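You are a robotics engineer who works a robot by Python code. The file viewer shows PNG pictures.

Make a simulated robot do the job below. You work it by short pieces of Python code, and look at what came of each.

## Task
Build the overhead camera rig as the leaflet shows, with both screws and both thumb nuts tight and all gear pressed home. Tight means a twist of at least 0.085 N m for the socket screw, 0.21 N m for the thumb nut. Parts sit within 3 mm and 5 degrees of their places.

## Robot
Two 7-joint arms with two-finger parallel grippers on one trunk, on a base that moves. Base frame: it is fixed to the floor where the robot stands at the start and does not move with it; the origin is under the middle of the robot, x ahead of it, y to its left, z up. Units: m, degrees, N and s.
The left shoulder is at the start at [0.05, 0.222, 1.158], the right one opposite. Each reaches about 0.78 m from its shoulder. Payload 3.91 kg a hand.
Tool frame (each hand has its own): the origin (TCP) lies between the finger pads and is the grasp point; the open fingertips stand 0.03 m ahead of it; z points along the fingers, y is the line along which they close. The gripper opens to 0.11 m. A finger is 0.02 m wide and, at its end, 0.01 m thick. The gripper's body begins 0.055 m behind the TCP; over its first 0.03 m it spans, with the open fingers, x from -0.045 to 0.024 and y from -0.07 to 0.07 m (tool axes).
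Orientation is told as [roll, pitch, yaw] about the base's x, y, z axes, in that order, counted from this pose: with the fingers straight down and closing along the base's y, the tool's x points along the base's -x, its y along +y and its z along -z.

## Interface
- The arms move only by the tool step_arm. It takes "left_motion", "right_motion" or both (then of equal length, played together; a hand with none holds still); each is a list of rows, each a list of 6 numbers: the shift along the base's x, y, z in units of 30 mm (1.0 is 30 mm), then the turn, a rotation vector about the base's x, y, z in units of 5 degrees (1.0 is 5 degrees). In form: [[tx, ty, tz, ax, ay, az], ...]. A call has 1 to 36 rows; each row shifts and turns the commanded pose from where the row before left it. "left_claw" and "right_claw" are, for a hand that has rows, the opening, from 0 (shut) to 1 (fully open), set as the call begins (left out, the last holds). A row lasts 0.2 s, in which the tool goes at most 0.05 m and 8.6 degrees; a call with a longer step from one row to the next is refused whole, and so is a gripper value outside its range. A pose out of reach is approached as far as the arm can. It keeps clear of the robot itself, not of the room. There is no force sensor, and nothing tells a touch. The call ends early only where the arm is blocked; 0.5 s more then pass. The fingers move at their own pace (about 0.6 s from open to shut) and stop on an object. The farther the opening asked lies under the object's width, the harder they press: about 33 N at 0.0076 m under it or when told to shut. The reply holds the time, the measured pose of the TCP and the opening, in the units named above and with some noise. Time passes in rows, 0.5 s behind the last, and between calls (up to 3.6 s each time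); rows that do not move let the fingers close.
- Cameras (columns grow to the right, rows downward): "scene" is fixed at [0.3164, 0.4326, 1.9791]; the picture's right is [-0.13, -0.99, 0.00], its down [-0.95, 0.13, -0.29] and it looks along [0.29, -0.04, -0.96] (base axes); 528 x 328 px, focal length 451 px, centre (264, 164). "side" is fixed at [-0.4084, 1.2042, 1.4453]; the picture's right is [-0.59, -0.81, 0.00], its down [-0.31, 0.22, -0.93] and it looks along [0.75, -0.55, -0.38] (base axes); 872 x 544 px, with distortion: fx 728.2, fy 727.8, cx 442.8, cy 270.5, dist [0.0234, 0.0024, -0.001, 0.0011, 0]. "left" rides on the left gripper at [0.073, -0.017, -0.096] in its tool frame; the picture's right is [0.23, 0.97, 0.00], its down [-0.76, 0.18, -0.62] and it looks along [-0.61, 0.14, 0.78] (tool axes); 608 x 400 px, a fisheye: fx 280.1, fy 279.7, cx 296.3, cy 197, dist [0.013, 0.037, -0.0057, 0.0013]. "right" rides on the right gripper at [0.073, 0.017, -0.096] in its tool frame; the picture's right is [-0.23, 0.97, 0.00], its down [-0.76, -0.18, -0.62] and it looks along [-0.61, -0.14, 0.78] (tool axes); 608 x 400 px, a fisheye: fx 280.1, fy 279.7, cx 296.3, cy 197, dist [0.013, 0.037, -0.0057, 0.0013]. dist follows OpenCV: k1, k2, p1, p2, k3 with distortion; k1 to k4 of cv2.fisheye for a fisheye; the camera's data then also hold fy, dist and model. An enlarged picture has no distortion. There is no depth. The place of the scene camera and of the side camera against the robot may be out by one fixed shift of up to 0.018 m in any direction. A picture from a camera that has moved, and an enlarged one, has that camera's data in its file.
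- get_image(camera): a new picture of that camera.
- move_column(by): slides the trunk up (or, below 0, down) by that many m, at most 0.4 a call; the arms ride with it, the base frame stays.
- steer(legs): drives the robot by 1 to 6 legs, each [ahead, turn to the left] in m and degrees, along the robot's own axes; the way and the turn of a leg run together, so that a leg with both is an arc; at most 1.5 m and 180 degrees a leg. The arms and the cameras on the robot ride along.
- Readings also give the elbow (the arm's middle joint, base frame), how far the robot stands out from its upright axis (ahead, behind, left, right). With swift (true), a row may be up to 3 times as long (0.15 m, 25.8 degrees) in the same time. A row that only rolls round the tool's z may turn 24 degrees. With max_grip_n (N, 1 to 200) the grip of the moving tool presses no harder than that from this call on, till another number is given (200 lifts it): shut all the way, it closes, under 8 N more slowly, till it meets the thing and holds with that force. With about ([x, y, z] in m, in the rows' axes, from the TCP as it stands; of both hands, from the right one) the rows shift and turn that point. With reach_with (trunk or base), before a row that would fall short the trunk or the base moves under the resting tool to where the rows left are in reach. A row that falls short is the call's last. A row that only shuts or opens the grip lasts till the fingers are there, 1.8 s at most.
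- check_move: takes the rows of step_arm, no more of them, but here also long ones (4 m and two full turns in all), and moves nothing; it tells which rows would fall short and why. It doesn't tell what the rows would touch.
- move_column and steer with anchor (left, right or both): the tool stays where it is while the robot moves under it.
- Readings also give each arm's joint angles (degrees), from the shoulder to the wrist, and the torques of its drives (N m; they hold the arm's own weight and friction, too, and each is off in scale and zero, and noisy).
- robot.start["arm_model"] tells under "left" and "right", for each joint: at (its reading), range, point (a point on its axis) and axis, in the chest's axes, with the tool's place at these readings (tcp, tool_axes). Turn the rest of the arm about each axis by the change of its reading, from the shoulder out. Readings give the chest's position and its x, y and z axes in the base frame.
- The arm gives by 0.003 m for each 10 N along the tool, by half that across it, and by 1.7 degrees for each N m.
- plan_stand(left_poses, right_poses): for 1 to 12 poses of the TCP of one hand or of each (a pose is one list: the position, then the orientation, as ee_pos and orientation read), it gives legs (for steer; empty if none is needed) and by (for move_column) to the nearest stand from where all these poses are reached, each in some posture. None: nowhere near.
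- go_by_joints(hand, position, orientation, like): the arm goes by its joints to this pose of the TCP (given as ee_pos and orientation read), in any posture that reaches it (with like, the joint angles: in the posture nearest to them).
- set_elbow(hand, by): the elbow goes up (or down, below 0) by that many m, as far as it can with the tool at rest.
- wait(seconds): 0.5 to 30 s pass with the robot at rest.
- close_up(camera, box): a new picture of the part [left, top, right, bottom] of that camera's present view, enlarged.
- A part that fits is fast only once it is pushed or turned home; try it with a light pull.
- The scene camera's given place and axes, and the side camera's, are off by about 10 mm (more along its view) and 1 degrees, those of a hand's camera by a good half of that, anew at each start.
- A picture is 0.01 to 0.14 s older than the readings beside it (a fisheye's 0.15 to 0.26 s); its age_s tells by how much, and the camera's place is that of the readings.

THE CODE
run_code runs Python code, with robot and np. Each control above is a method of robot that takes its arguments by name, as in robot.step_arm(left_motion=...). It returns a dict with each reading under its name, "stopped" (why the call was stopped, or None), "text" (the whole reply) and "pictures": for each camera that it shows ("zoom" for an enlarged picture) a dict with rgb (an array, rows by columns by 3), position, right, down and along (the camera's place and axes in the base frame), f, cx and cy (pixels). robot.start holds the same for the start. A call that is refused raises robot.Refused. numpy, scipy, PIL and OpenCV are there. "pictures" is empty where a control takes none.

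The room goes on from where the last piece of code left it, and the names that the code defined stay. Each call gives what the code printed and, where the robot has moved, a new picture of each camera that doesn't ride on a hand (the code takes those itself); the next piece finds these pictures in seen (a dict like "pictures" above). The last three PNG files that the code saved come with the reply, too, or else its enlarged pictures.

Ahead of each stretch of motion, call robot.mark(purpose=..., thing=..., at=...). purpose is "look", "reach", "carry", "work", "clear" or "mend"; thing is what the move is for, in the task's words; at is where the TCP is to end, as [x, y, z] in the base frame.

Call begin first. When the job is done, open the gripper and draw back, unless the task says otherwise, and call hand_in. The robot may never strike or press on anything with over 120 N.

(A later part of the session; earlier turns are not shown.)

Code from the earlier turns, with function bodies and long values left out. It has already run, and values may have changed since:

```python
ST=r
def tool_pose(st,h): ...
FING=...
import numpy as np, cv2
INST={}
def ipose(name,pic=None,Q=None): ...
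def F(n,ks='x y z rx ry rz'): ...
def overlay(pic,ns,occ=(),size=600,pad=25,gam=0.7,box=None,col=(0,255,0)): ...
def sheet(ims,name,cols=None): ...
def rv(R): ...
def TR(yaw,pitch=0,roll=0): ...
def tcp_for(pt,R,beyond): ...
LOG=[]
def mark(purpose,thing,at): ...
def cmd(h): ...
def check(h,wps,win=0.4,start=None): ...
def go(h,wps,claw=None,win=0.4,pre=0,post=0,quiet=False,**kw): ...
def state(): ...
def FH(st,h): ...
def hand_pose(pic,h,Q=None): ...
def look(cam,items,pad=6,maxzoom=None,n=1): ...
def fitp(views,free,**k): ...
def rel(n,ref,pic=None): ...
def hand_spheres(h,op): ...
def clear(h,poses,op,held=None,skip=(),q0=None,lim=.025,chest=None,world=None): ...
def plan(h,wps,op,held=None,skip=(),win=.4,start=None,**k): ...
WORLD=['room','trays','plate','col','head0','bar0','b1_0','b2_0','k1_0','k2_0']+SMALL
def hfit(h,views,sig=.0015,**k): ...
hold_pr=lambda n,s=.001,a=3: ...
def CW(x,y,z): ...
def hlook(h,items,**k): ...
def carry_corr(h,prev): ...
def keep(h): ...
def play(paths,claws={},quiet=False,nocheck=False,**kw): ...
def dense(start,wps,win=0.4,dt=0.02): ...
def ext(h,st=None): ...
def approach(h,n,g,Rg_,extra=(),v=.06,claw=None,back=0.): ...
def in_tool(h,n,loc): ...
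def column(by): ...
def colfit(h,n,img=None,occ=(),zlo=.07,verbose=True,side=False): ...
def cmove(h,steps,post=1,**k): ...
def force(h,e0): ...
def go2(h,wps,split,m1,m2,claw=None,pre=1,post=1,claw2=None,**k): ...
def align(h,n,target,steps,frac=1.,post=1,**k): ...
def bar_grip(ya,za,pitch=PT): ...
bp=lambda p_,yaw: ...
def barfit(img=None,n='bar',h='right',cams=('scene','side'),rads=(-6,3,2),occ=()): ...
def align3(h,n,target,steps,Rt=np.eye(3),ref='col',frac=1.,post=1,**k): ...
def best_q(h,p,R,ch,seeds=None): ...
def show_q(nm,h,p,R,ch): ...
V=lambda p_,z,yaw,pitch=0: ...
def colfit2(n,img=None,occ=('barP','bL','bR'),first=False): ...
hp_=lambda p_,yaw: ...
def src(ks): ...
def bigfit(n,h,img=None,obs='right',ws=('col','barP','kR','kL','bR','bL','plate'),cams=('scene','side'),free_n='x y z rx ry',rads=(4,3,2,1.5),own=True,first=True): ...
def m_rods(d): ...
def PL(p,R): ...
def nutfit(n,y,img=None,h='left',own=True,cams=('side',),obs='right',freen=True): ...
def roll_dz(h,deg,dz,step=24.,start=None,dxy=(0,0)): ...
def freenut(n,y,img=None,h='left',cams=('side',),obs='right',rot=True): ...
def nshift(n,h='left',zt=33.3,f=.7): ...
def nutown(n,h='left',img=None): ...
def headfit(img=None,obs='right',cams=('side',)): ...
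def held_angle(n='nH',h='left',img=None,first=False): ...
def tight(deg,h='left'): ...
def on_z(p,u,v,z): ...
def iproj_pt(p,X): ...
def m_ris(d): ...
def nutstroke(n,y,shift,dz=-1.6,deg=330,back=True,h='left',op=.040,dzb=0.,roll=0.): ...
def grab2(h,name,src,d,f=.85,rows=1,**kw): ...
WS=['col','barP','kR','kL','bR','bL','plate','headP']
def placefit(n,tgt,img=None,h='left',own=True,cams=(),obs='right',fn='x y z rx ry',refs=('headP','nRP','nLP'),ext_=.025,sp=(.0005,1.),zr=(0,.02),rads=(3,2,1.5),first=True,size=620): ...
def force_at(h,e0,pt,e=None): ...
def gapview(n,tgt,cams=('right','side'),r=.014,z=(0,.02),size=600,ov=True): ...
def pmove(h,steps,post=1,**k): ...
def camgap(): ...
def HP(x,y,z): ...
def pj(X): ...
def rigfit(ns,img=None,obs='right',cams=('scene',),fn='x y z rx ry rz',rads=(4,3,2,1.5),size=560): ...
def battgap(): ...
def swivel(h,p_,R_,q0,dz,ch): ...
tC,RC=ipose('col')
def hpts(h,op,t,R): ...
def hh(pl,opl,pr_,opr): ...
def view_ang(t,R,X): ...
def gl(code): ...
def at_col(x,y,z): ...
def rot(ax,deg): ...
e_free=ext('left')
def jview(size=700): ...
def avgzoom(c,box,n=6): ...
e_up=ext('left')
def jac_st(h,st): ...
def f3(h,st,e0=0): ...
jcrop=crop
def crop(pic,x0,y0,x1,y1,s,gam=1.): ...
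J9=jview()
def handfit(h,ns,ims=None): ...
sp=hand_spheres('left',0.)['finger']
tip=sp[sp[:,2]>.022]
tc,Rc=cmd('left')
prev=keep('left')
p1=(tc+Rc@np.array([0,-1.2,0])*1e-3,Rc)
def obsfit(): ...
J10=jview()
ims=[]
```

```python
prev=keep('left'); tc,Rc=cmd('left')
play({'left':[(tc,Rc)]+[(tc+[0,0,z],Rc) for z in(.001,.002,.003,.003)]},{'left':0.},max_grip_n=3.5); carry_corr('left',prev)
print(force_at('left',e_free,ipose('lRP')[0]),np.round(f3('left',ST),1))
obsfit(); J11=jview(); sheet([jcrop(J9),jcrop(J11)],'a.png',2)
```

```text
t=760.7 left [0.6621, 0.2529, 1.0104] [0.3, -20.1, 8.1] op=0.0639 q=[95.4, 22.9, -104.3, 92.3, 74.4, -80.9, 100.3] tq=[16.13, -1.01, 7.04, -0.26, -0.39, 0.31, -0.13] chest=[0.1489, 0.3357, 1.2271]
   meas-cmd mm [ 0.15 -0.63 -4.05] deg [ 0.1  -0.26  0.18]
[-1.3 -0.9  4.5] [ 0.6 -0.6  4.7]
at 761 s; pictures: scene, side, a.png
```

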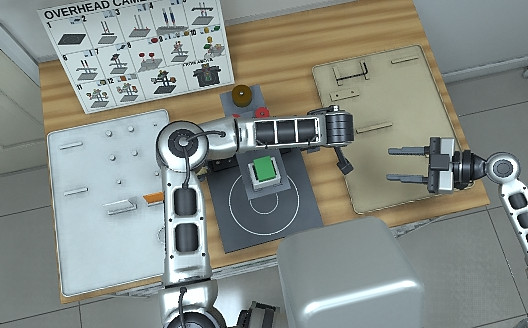

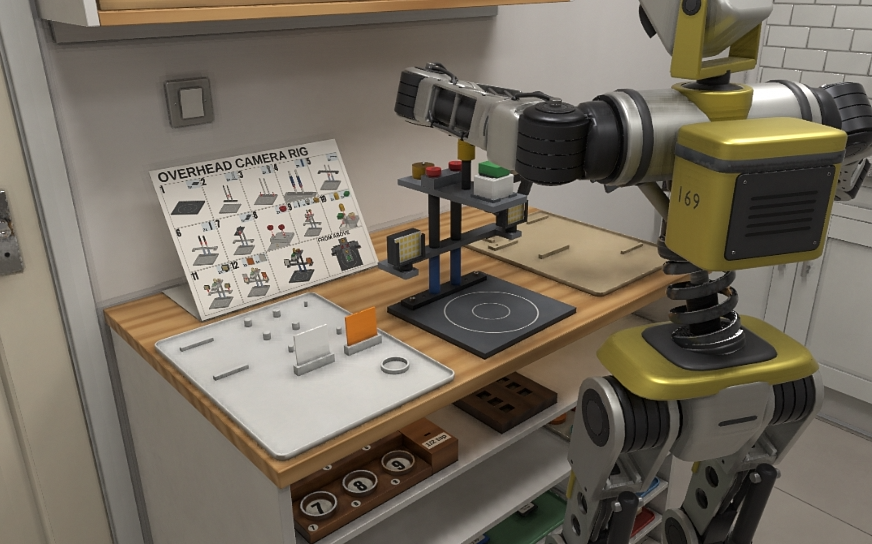

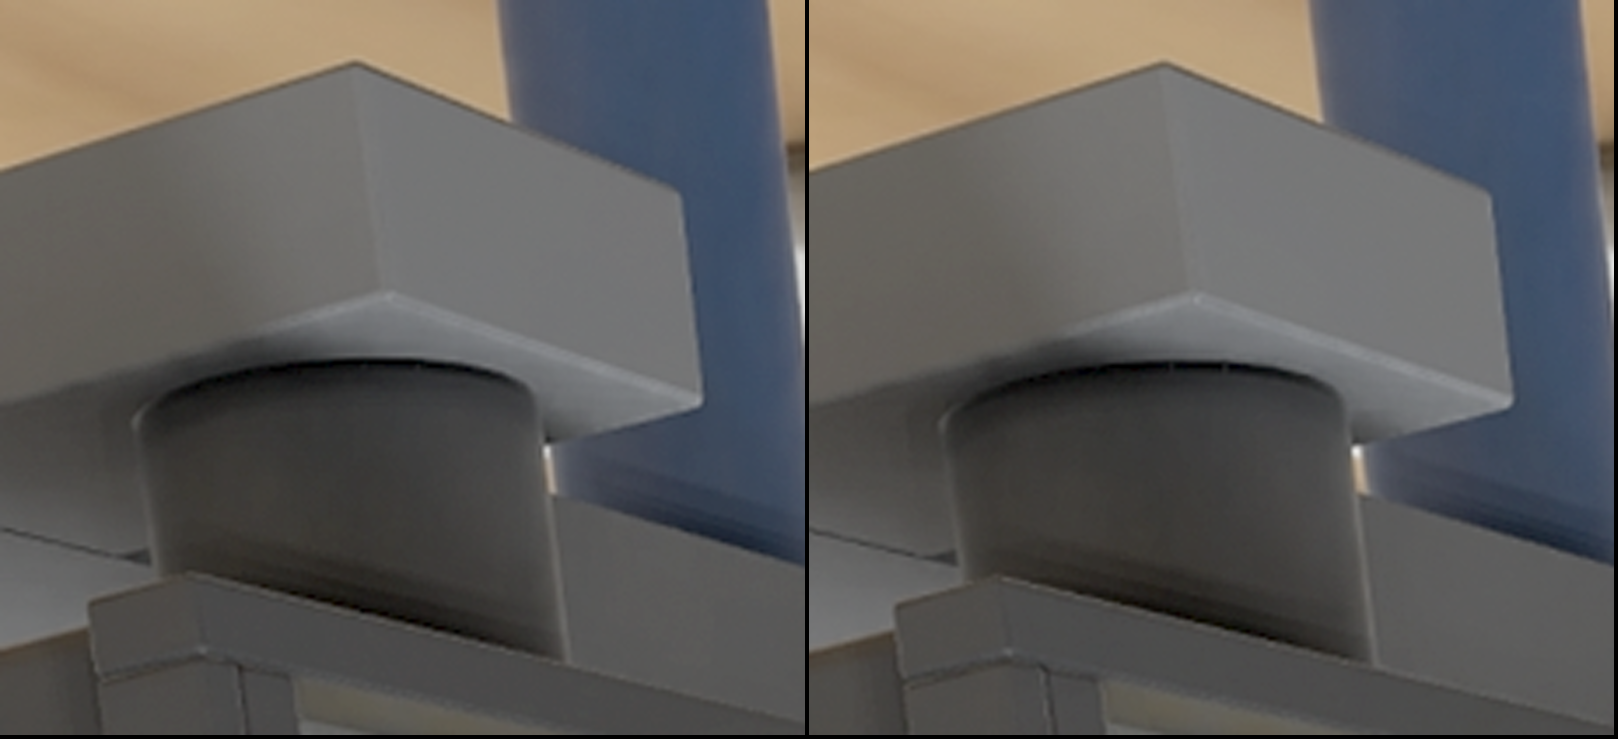

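```python
tc,Rc=cmd('left')
Rk=TR(8.3,10); gk=tcp_for(np.array(CW(-.1244,.0004,.258)),Rk,.022)
print(np.round((gk-tC)@RC*1000,1))
def cw_(x,y,z): return np.array(CW(x/1e3,y/1e3,z/1e3))
Rm=rot([1,0,0],-7)@TR(8.3,15)
wK=[(tc+[0,0,.05],Rc,.14),(cw_(-70,-135,305),Rm,.22),(cw_(-122,-60,352),Rm,.22),(gk-Rk[:,2]*.066,Rk,.16),(gk-Rk[:,2]*.042,Rk,.1)]
plan('left',wK,.075,lim=.04); check('left',wK)
print([np.round((t-tC)@RC*1000).astype(int).tolist() for t,_ in dense((tc,Rc),wK)])
plan('left',wK+[(gk,Rk,.06)],.068,lim=.03)
```

```text
[-128.2    0.4  279.7]
12 rows; ik err 0.0000; q min [  96.   23. -104.   93.   76.  -99.   98.] max [114.  50. -88. 125. 103. -82. 104.] end [112.  50. -90. 125. 101. -98. 103.] elbow [0.526 0.664 1.303]
   near: finger-lRP 5.9@0, finger-battP 19.9@6, finger-camP 23.9@11, finger-windP 32.5@6, fore-windP 36.0@0, finger-micP 38.9@6, body-headP 39.8@0
12 rows; every row is in reach
    0 [  96.   23. -104.   93.   76.  -82.  100.] err 0.0000 elbow [0.569 0.526 1.254]
    2 [ 101.   25. -100.   94.   80.  -85.   98.] err 0.0000 elbow [0.566 0.534 1.276]
    4 [106.  31. -93. 101.  89. -88.  99.] err 0.0000 elbow [0.559 0.566 1.3  ]
    6 [111.  40. -89. 114.  96. -93. 103.] err 0.0000 elbow [0.544 0.613 1.316]
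    8 [114.  47. -88. 121. 103. -99. 103.] err 0.0000 elbow [0.529 0.65  1.315]
    10 [112.  50. -89. 124. 102. -99. 103.] err 0.0000 elbow [0.526 0.663 1.305]
    11 [112.  50. -90. 125. 101. -98. 103.] err 0.0000 elbow [0.526 0.664 1.303]
[[-42, -143, 191], [-42, -143, 209], [-47, -142, 238], [-57, -139, 273], [-74, -126, 303], [-93, -102, 326], [-112, -73, 342], [-126, -44, 349], [-134, -18, 346], [-137, -2, 336], [-136, 0, 325], [-136, 0, 321]]
15 rows; ik err 0.0000; q min [  97.   23. -104.   93.   76.  -99.   98.] max [114.  51. -88. 126. 103. -82. 104.] end [107.  51. -93. 126.  94. -94. 103.] elbow [0.529 0.667 1.284]
   near: finger-lRP 2.4@0, finger-camP 6.7@12, finger-headP 14.0@14, finger-battP 16.7@13, box-windP 30.0@14
at 761 s; pictures: scene, side
```

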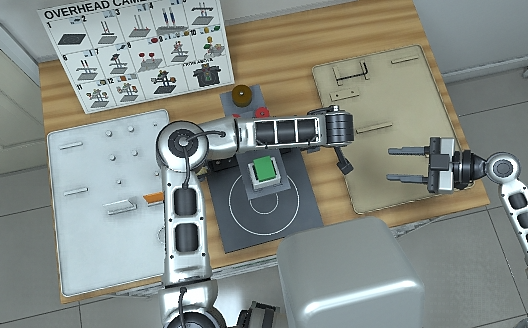

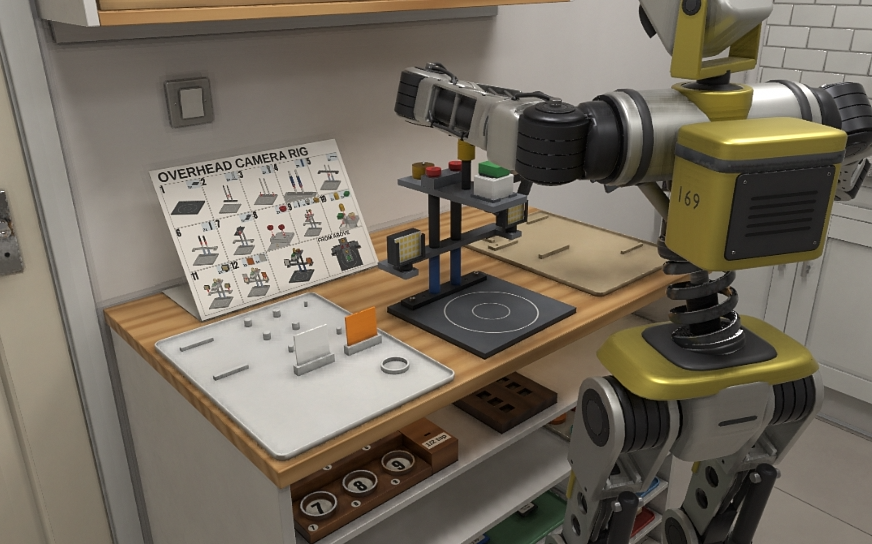

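```python
mark('clear','right light',tc+[0,0,.05])
play({'left':[(tc,Rc)]},{'left':.075},quiet=True); print(ST['left_opening'])
assert ST['left_opening']>.072
ps=dense((tc,Rc),wK)
play({'left':ps[:3]},{},quiet=True)
mark('reach','camera',wK[-1][0])
play({'left':ps[3:]+ps[-1:]},{'left':.068})
wp,im=approach('left','camP',gk,Rk,extra=['battP','headP'])
print(np.round(wp[0]-cmd('left')[0],4),np.round(np.degrees(rv(wp[1]@cmd('left')[1].T)),2))
ims=[im]; rigfit(['lRP'],ims,cams=('side',)); sheet(ims,'a.png',3)
```

```text
0.0747
t=764.5 left [0.5468, 0.3833, 1.15] [0.0, -10.4, 8.4] op=0.0682 q=[112.0, 50.1, -90.5, 125.0, 101.0, -97.7, 103.1] tq=[9.3, -1.36, 4.46, -2.36, -0.09, 0.03, -0.1] chest=[0.1483, 0.3362, 1.2264]
   meas-cmd mm [-2.21  0.92 -1.61] deg [ 0.06 -0.4   0.1 ]
hand-cmd [-1.08  1.29 -0.77]
[ 0.0083 -0.0002 -0.0406] [-0.13  0.13  0.02]
lRP [ -47.12 -143.59  106.98] [-0.21  0.2  -0.14]
at 765 s; pictures: scene, side, a.png
```

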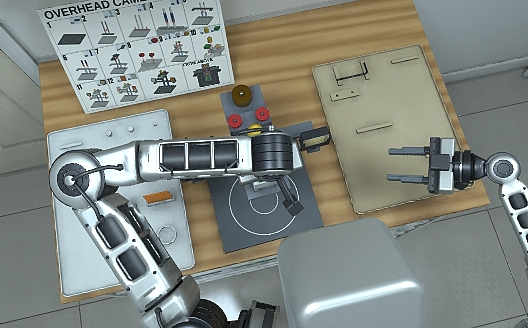

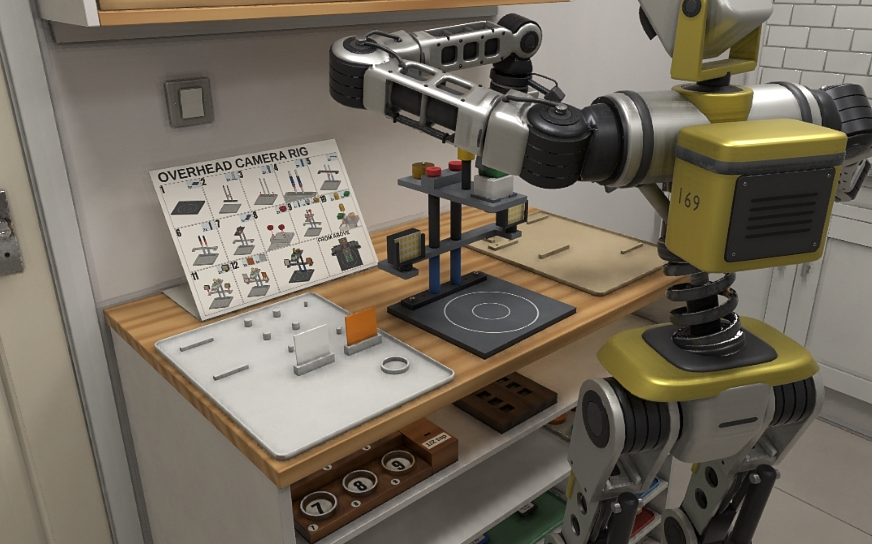

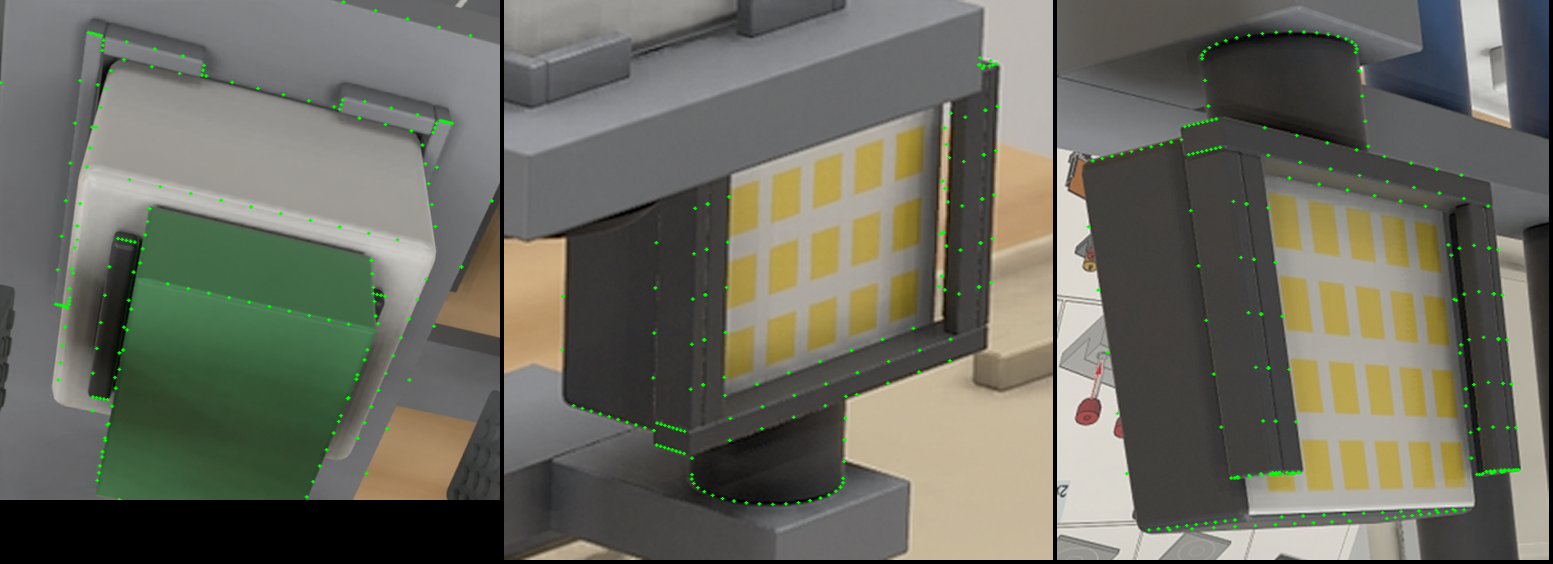

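```python
mark('reach','camera',wp[0])
go('left',[(wp[0],wp[1],.07)],post=1)
ims=[]; handfit('left',['camP','battP','headP'],ims)
d=in_tool('left','camP',[0,0,.0559]); print(np.round(d,2),np.round(f3('left',ST),1))
e_free=ext('left')
def lensview(): 
    p_=look('right',[cw_(-124+x,y,z) for x in(-30,30) for y in(-25,25) for z in(195,240)],pad=2,n=3); return p_
def camside(): return look('side',[cw_(-124+x,y,z) for x in(-30,30) for y in(-32,32) for z in(215,290)],pad=4,n=3)
obsfit(); K0=lensview(); K0s=camside()
sheet(ims+[crop(K0,0,0,608,608,1,.6)['rgb'],crop(K0s,0,0,2000,2000,.8,.7)['rgb']],'a.png',3)
```

```text
t=765.8 left [0.556, 0.3805, 1.1089] [0.0, -10.4, 8.4] op=0.0682 q=[106.8, 50.5, -93.6, 126.0, 94.2, -93.8, 103.4] tq=[9.58, -1.21, 4.7, -1.2, -0.13, 0.07, -0.1] chest=[0.1483, 0.3363, 1.2264]
   meas-cmd mm [-1.3  -1.64 -2.12] deg [ 0.18 -0.53  0.08]
hand-cmd [-1.77 -1.38  0.32]
[-0.75  2.46 23.27] [ 2.2  0.9 -0.4]
at 766 s; pictures: scene, side, a.png
```

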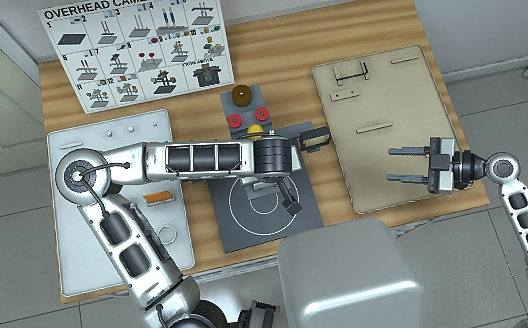

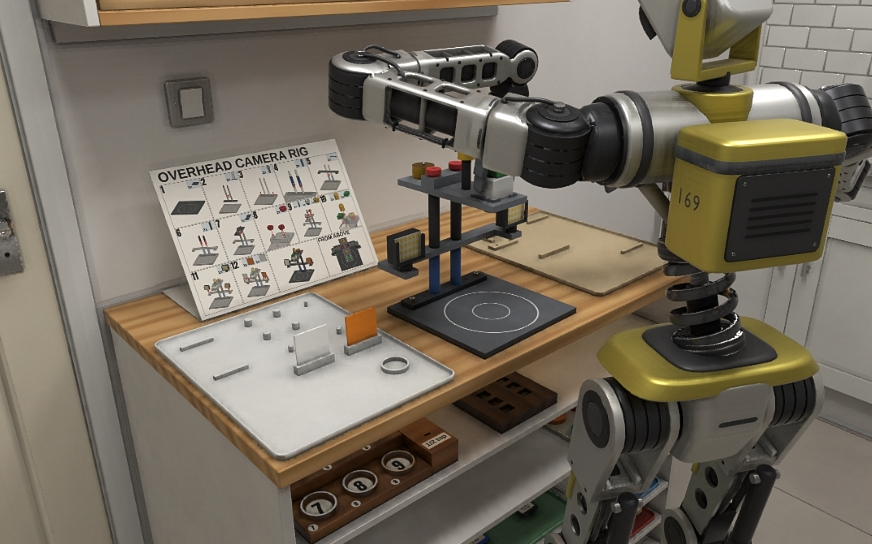

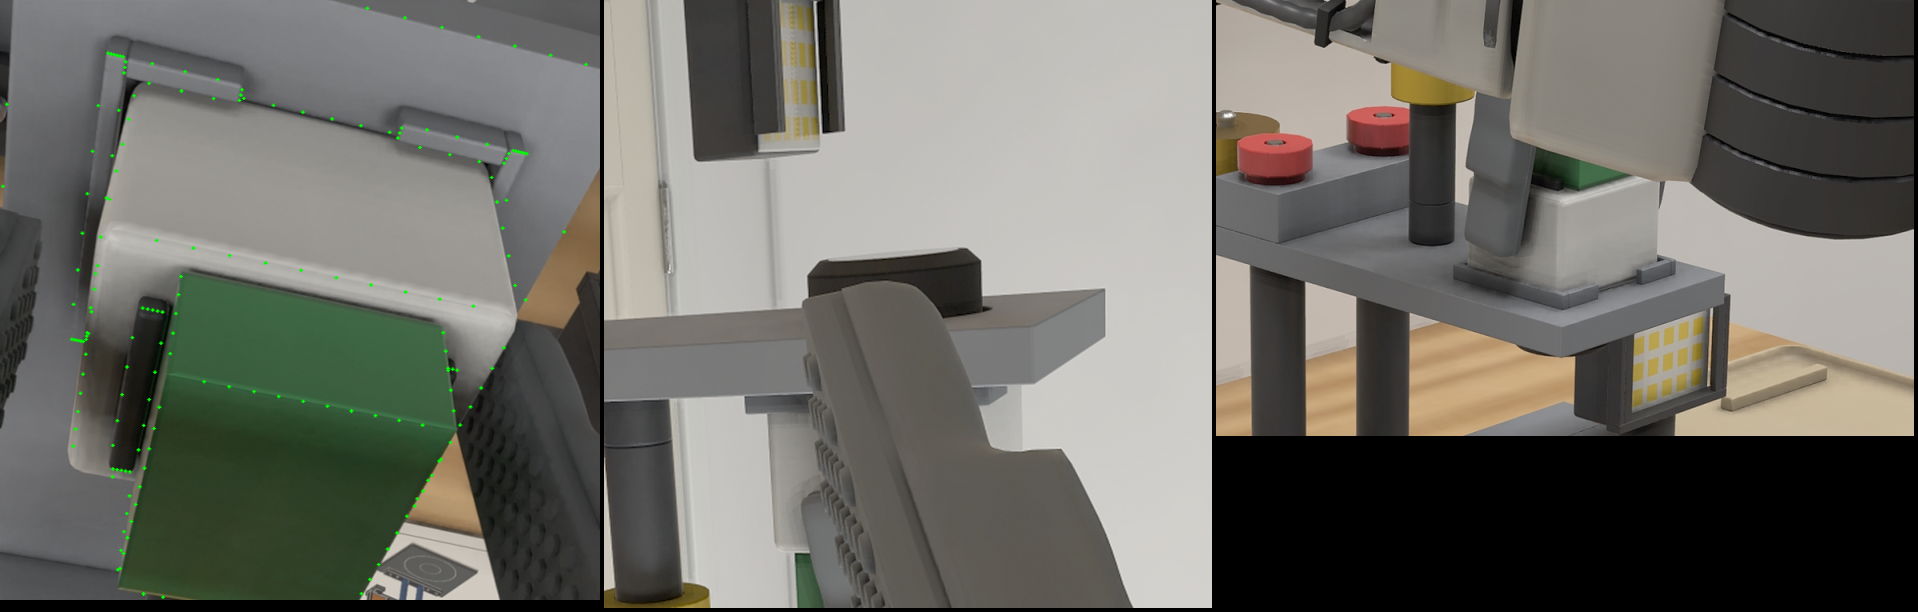

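```python
tc,Rc=cmd('left'); prev=keep('left'); p1=(tc+Rc@np.array([-.5,2.0,0])*1e-3,Rc)
play({'left':[p1,p1]},{'left':.062},max_grip_n=4.5,quiet=True); carry_corr('left',prev)
handfit('left',['camP','battP','headP'])
d=in_tool('left','camP',[0,0,.0559]); print(np.round(d,2),np.round(f3('left',ST),1),ST['left_opening'])
```

```text
hand-cmd [-1.14 -1.3  -2.51]
[-0.29  0.45 20.35] [2.2 1.3 0.3] 0.0612
at 767 s; pictures: scene, side, 3457_zoom.png, 3458_zoom.png
```

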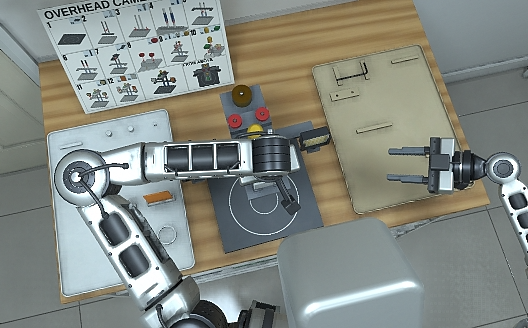

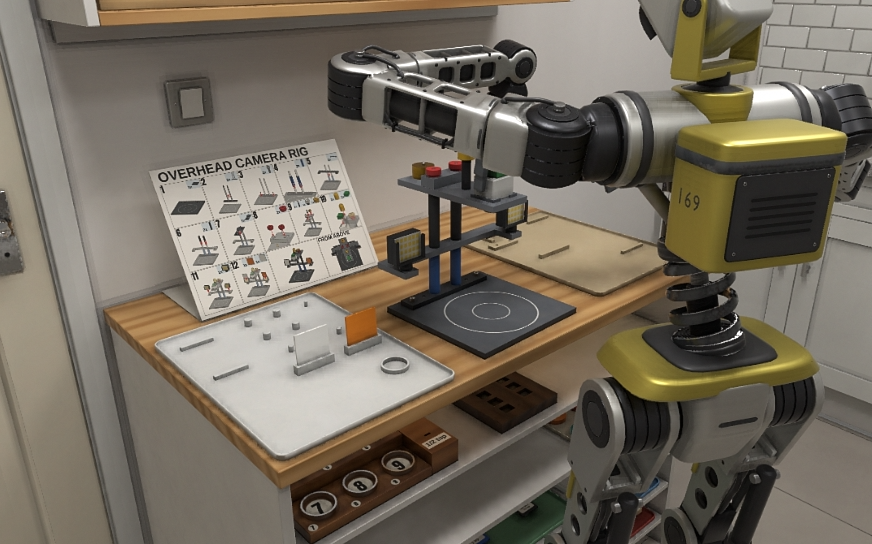

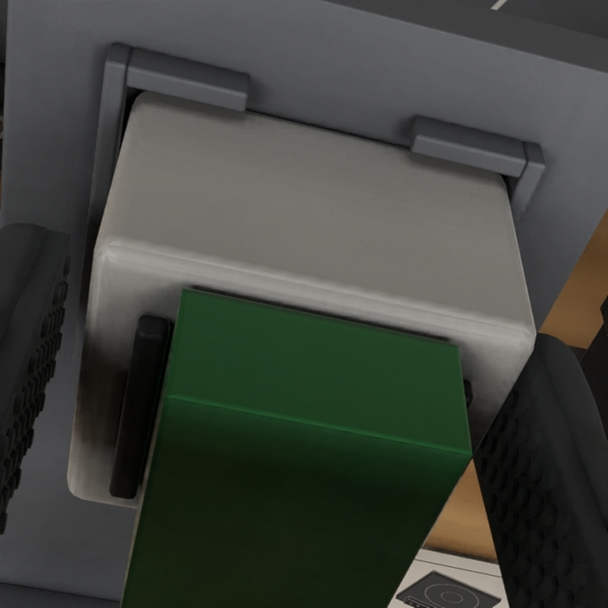

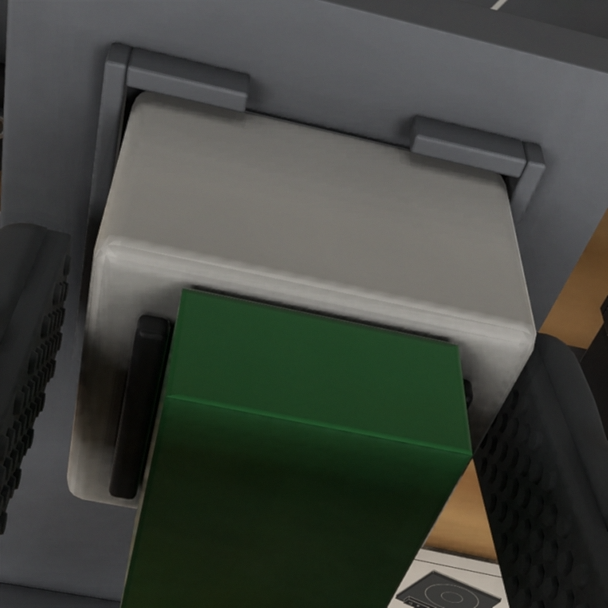

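```python
e_free=ext('left')
mark('work','camera',cmd('left')[0]+[0,0,.005])
prev=keep('left'); play({'left':[cmd('left')]},{'left':0.},max_grip_n=4,quiet=True); carry_corr('left',prev); print(ST['left_opening'],np.round(f3('left',ST),1))
pmove('left',[((0,0,5.5),.015)],post=1)
print(force_at('left',e_free,ipose('camP')[0]),np.round(f3('left',ST),1))
obsfit(); K1=lensview(); K1s=camside()
sheet([crop(K0,150,180,450,480,2,.6)['rgb'],crop(K1,150,180,450,480,2,.6)['rgb'],crop(K0s,250,170,650,450,1.5,.7)['rgb'],crop(K1s,250,170,650,450,1.5,.7)['rgb']],'a.png',2)
```

```text
0.0559 [2.2 2.3 0.6]
t=768.4 left [0.5573, 0.3823, 1.1122] [0.2, -9.7, 8.4] op=0.0559 q=[107.1, 50.8, -93.1, 125.5, 95.2, -94.3, 102.5] tq=[10.85, -1.93, 5.2, -1.61, -0.18, -0.07, -0.02] chest=[0.1485, 0.3362, 1.2263]
   meas-cmd mm [-0.2  -1.89 -4.4 ] deg [0.28 0.19 0.11]
[0.1 0.1 2. ] [2.3 1.4 2.3]
at 768 s; pictures: scene, side, a.png
```

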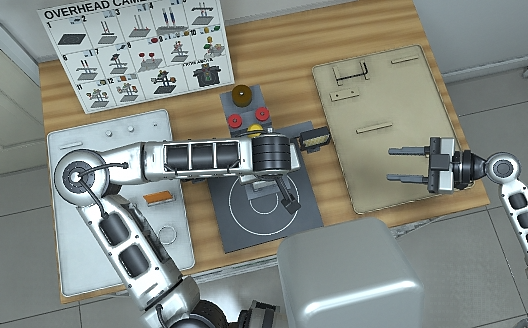

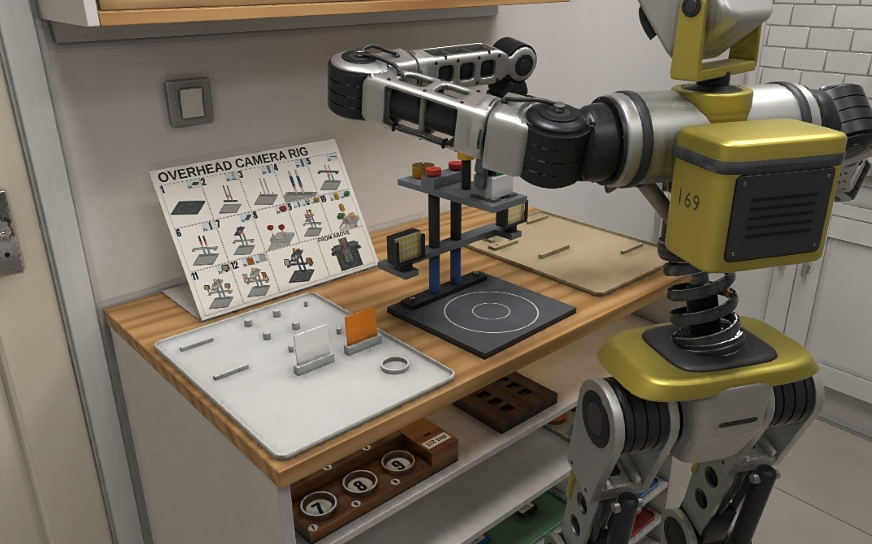

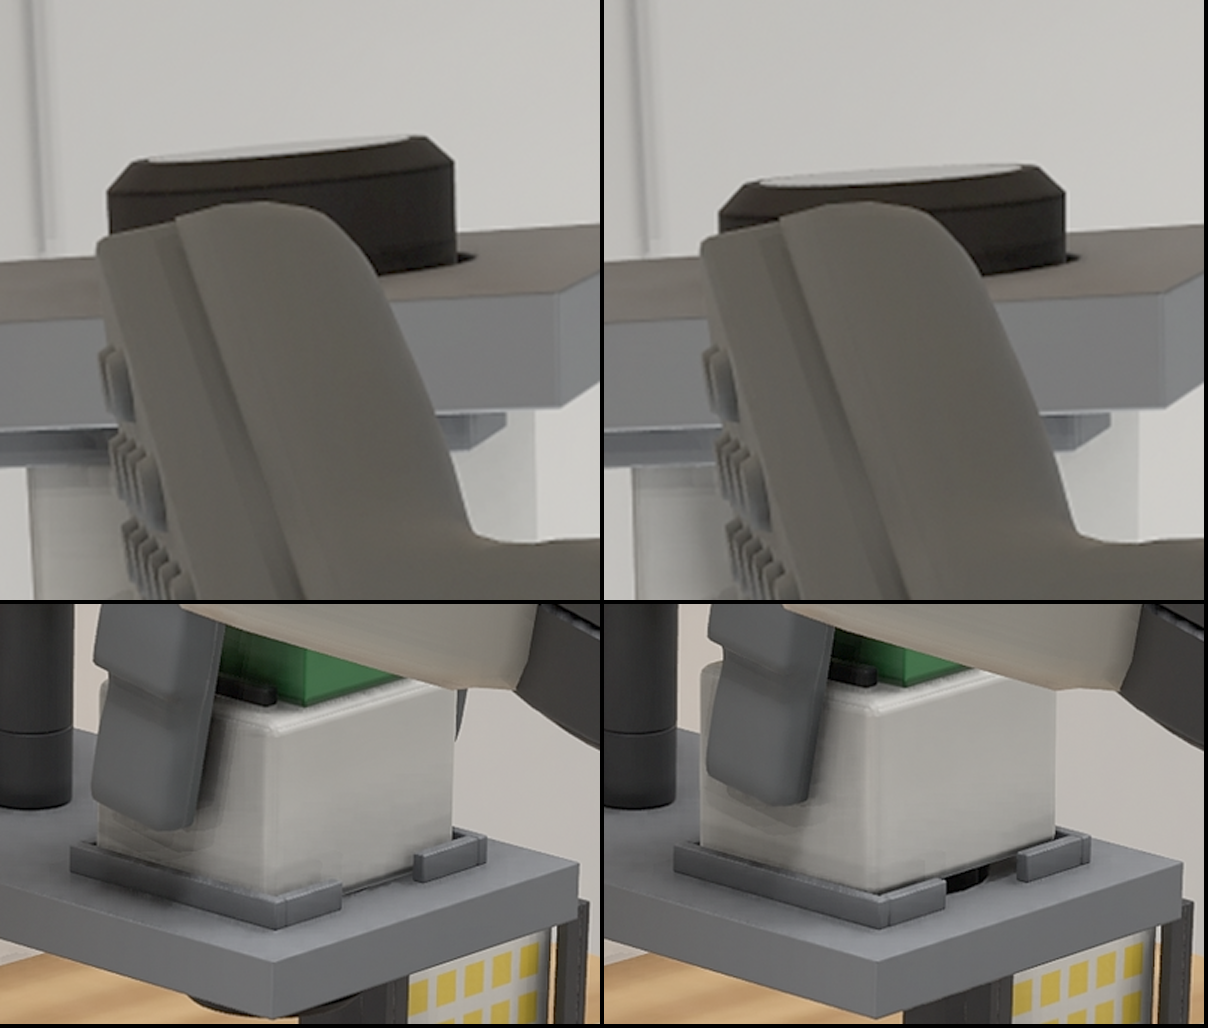

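```python
mark('mend','camera',cmd('left')[0])
prev=keep('left'); play({'left':[cmd('left')]},{'left':.062},quiet=True); carry_corr('left',prev); print(ST['left_opening'],np.round(f3('left',ST),1))
obsfit(); K2=lensview(); K2s=camside()
sheet([crop(K0,150,180,450,480,2,.6)['rgb'],crop(K2,150,180,450,480,2,.6)['rgb'],crop(K0s,250,170,650,450,1.5,.7)['rgb'],crop(K2s,250,170,650,450,1.5,.7)['rgb']],'a.png',2)
handfit('left',['camP','battP','headP'])
d=in_tool('left','camP',[0,0,.0559]); print(np.round(d,2))
```

```text
0.0619 [2.  1.4 0.1]
hand-cmd [-0.82 -0.95 -3.61]
[ 0.83  0.11 24.63]
at 769 s; pictures: scene, side, a.png
```

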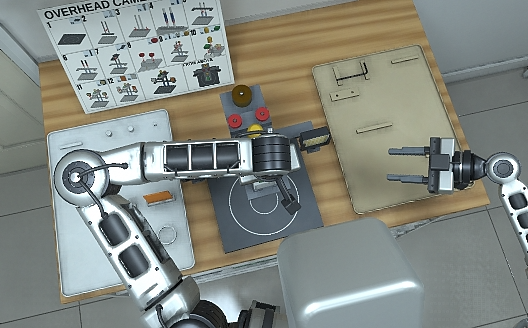

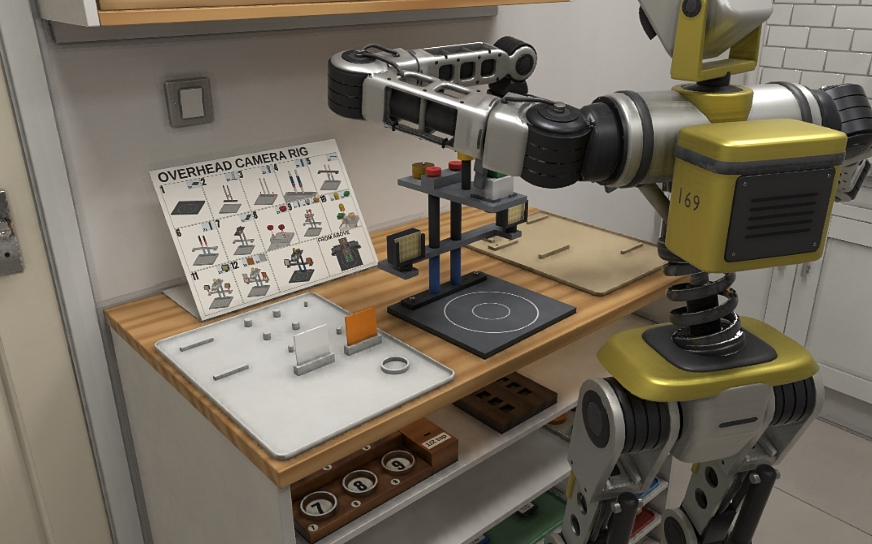

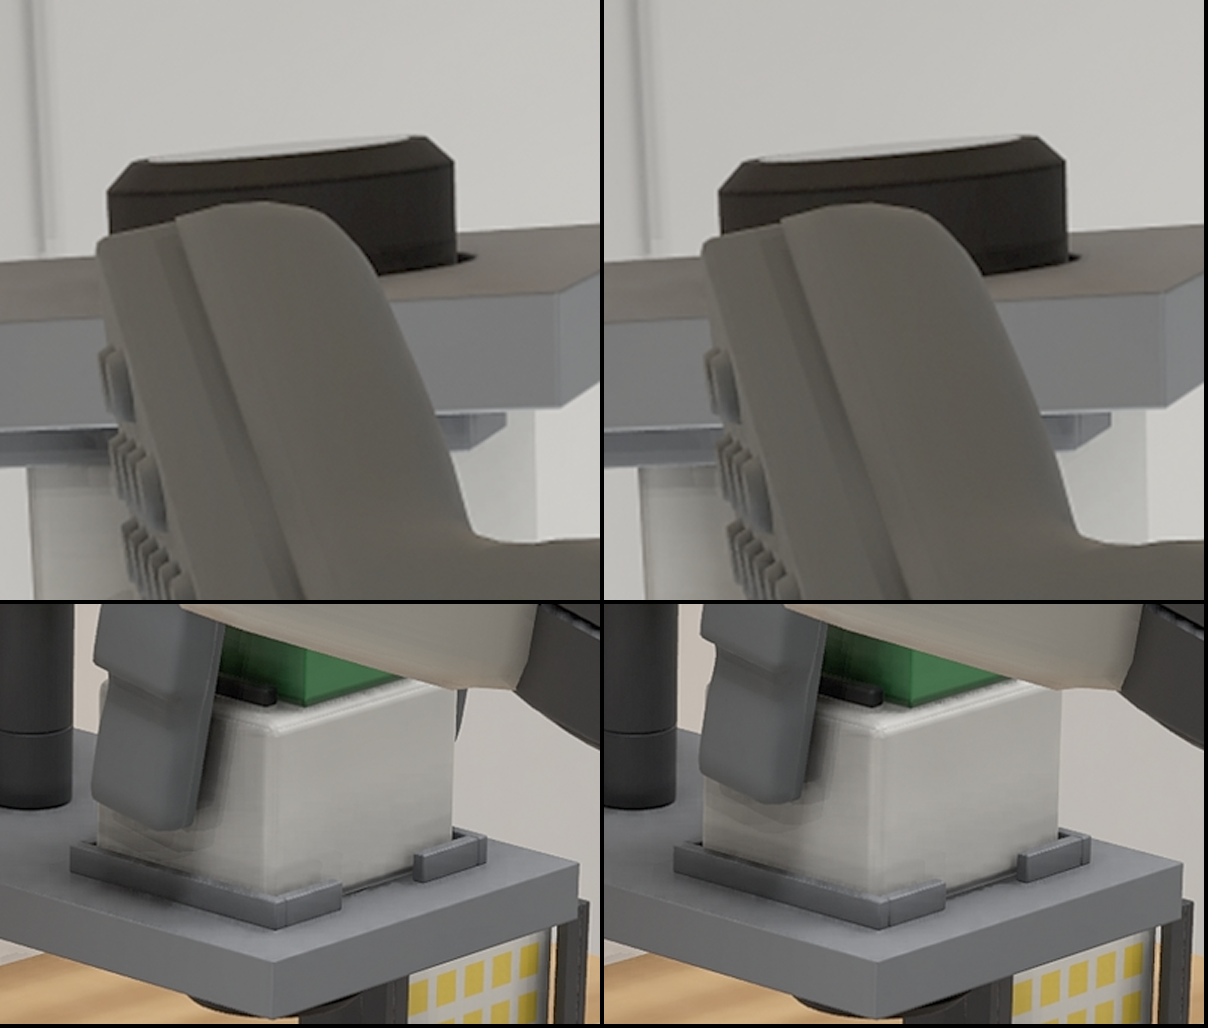

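```python
e_free=ext('left')
mark('mend','camera',cmd('left')[0]+[0,0,.004])
prev=keep('left'); play({'left':[cmd('left')]},{'left':0.},max_grip_n=3,quiet=True); carry_corr('left',prev); print(ST['left_opening'],np.round(f3('left',ST),1))
pmove('left',[((0,0,4),.012)],post=1)
print(force_at('left',e_free,ipose('camP')[0]),np.round(f3('left',ST),1))
obsfit(); K3=lensview(); K3s=camside()
sheet([crop(K2,150,180,450,480,2,.6)['rgb'],crop(K3,150,180,450,480,2,.6)['rgb'],crop(K2s,250,170,650,450,1.5,.7)['rgb'],crop(K3s,250,170,650,450,1.5,.7)['rgb']],'a.png',2)
```

```text
0.056 [ 2.2  1.6 -0.1]
t=771.1 left [0.5561, 0.3821, 1.1169] [0.1, -9.7, 8.5] op=0.0560 q=[107.5, 50.6, -92.7, 125.3, 95.8, -94.7, 102.6] tq=[10.37, -1.19, 5.32, -1.86, -0.16, -0.03, -0.06] chest=[0.1485, 0.3362, 1.2263]
   meas-cmd mm [-1.4  -2.09 -3.7 ] deg [0.18 0.18 0.19]
[ 0.2 -0.1  2.1] [2.4 1.3 2.2]
at 771 s; pictures: scene, side, a.png
```

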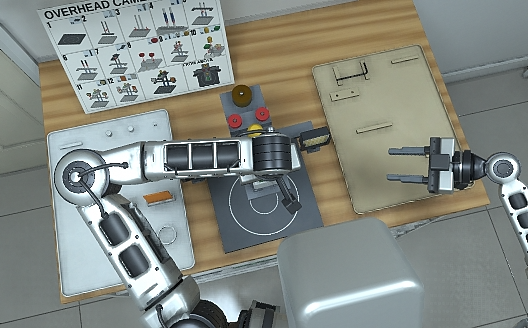

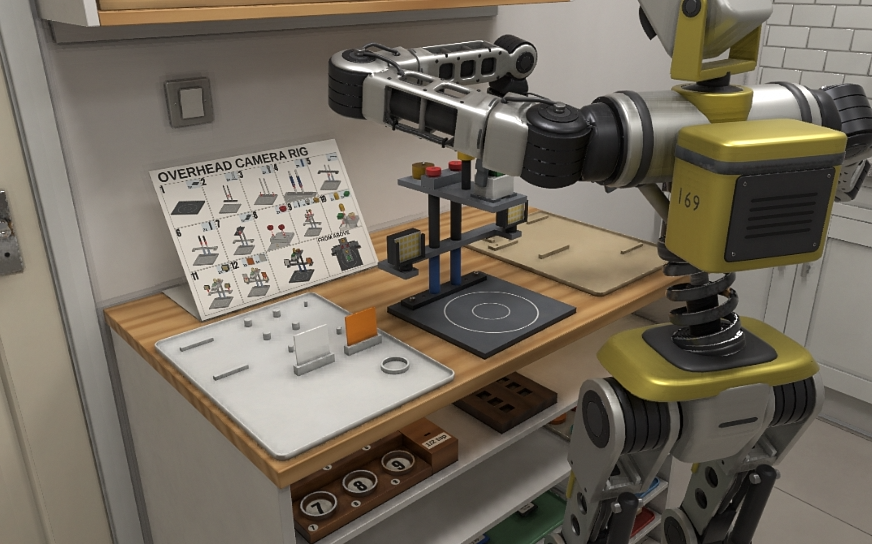

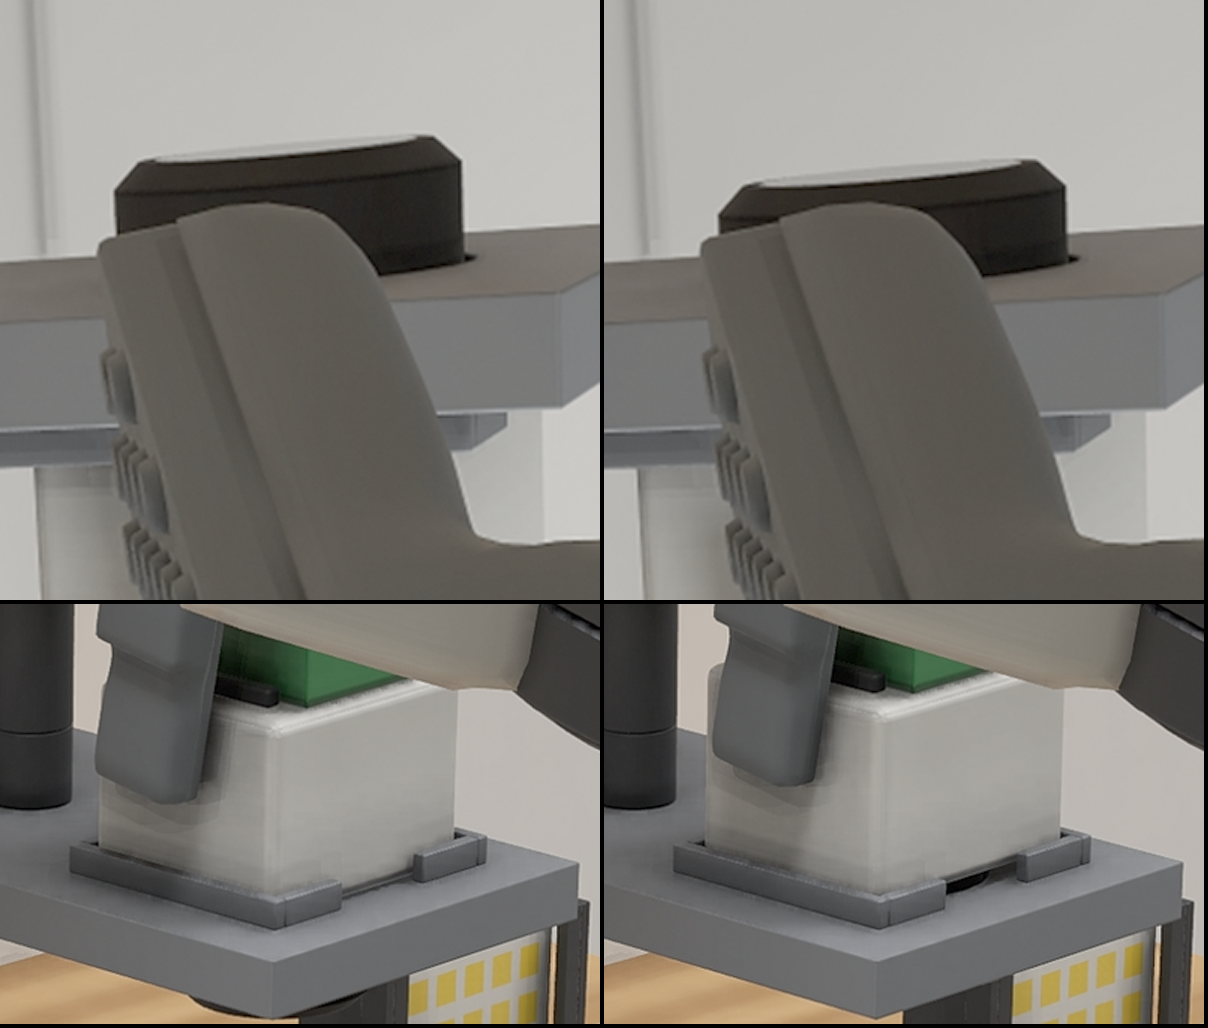

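```python
tc,Rc=cmd('left'); tn=tc+[0,0,-.003]; Rv=TR(8.3,0)@(hand_pose(None,'left')[1].T@Rc) if False else TR(8.3,0)
ho=np.array([-.0012,-.0012,-.0025])
top=cw_(-124.9,0,288.8+30)-ho      # commanded TCP when the fingertips touch the battery's top
wU=[(tn+[0,0,.02],Rc,.1),(top+[0,0,.010],Rv,.1)]
ps=dense((tn,Rc),wU); print([np.round((t-tC)@RC*1000,1).tolist() for t,_ in ps])
for i,p_ in enumerate(ps): clear('left',[p_],.062,lim=.03)
clear('left',ps[-1:],0.,lim=.04)
```

```text
[[-126.9, 1.0, 290.8], [-126.6, 1.0, 301.3], [-125.4, 1.0, 316.7], [-124.1, 1.0, 327.4], [-123.5, 1.0, 331.3]]
1 rows; ik err 0.0000; q min [108.  51. -92. 125.  96. -95. 102.] max [108.  51. -92. 125.  96. -95. 102.] end [108.  51. -92. 125.  96. -95. 102.] elbow [0.528 0.668 1.288]
   near: finger-camP 3.2@0, finger-battP 13.2@0, finger-headP 24.9@0
1 rows; ik err 0.0000; q min [109.  51. -91. 124.  98. -96. 101.] max [109.  51. -91. 124.  98. -96. 101.] end [109.  51. -91. 124.  98. -96. 101.] elbow [0.527 0.668 1.292]
   near: finger-camP 4.1@0, finger-battP 13.2@0
1 rows; ik err 0.0000; q min [110.  51. -90. 121. 103. -98.  98.] max [110.  51. -90. 121. 103. -98.  98.] end [110.  51. -90. 121. 103. -98.  98.] elbow [0.526 0.667 1.296]
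   near: finger-battP 13.1@0, finger-camP 16.5@0
1 rows; ik err 0.0000; q min [110.  51. -89. 117. 108. -99.  96.] max [110.  51. -89. 117. 108. -99.  96.] end [110.  51. -89. 117. 108. -99.  96.] elbow [0.526 0.667 1.297]
   near: finger-battP 15.6@0, finger-camP 26.7@0
1 rows; ik err 0.0000; q min [ 110.   51.  -89.  116.  109. -100.   95.] max [ 110.   51.  -89.  116.  109. -100.   95.] end [ 110.   51.  -89.  116.  109. -100.   95.] elbow [0.526 0.666 1.298]
   near: finger-battP 18.1@0
1 rows; ik err 0.0000; q min [ 110.   51.  -89.  116.  109. -100.   95.] max [ 110.   51.  -89.  116.  109. -100.   95.] end [ 110.   51.  -89.  116.  109. -100.   95.] elbow [0.526 0.666 1.298]
   near: finger-battP 12.4@0, finger-camP 29.8@0
at 771 s; pictures: none, as the robot has not moved
```

```python
mark('mend','camera',wU[-1][0])
play({'left':[(tc+[0,0,-.0015],Rc),(tn,Rc)]},{},quiet=True)
play({'left':[(tn,Rc)]+ps[:4]},{'left':.062},quiet=True)
play({'left':ps[4:]+ps[-1:]*2},{'left':0.},max_grip_n=20)
ims=[]; S=state(); p_=hlook('left',['camP'],pad=16,n=2); occ=[w for w in WORLD if w not in('room','trays')]
hfit('left',[(p_,['headP','micP'])],rads=(-7,3,2),occ=occ,verbose=False)
fitp([(p_,['camP','battP'])],F('camP','x y rz')+F('battP','x y rz'),rads=(-6,3,2),occ=occ,prior={**hold_pr('camP',.001,2),**hold_pr('battP',.001,2)},verbose=False)
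print(rel('camP','col'),rel('battP','col'))
th,Rh=hand_pose(None,'left'); print('tips',np.round((th+Rh[:,2]*.03-tC)@RC*1000,2),np.round(f3('left',ST),1))
obsfit(); K4=lensview(); K4s=camside()
sheet([overlay(p_,['camP','battP','headP'],size=600,occ=occ),crop(K4,150,180,450,480,2,.6)['rgb'],crop(K4s,250,100,650,450,1.5,.7)['rgb']],'a.png',3)
```

```text
t=774.6 left [0.5596, 0.3834, 1.1598] [-0.1, 0.0, 8.4] op=0.0333 q=[109.8, 50.7, -88.9, 116.1, 108.6, -99.0, 95.5] tq=[9.93, -2.08, 4.85, -1.66, 0.09, 0.03, -0.04] chest=[0.149, 0.3361, 1.2301]
   meas-cmd mm [-1.17 -1.33 -2.08] deg [-0.1  -0.01  0.1 ]
hand-cmd [-1.05 -0.04 -1.8 ]
(array([-125.0284,   -0.2295,  202.1004]), array([ 0.    , -0.    ,  0.0702])) (array([-124.0234,   -0.0049,  268.4461]), array([ 0.   , -0.   ,  0.988]))
tips [-124.58    1.09  299.5 ] [ 1.8  1.2 -1. ]
at 776 s; pictures: scene, side, a.png
```

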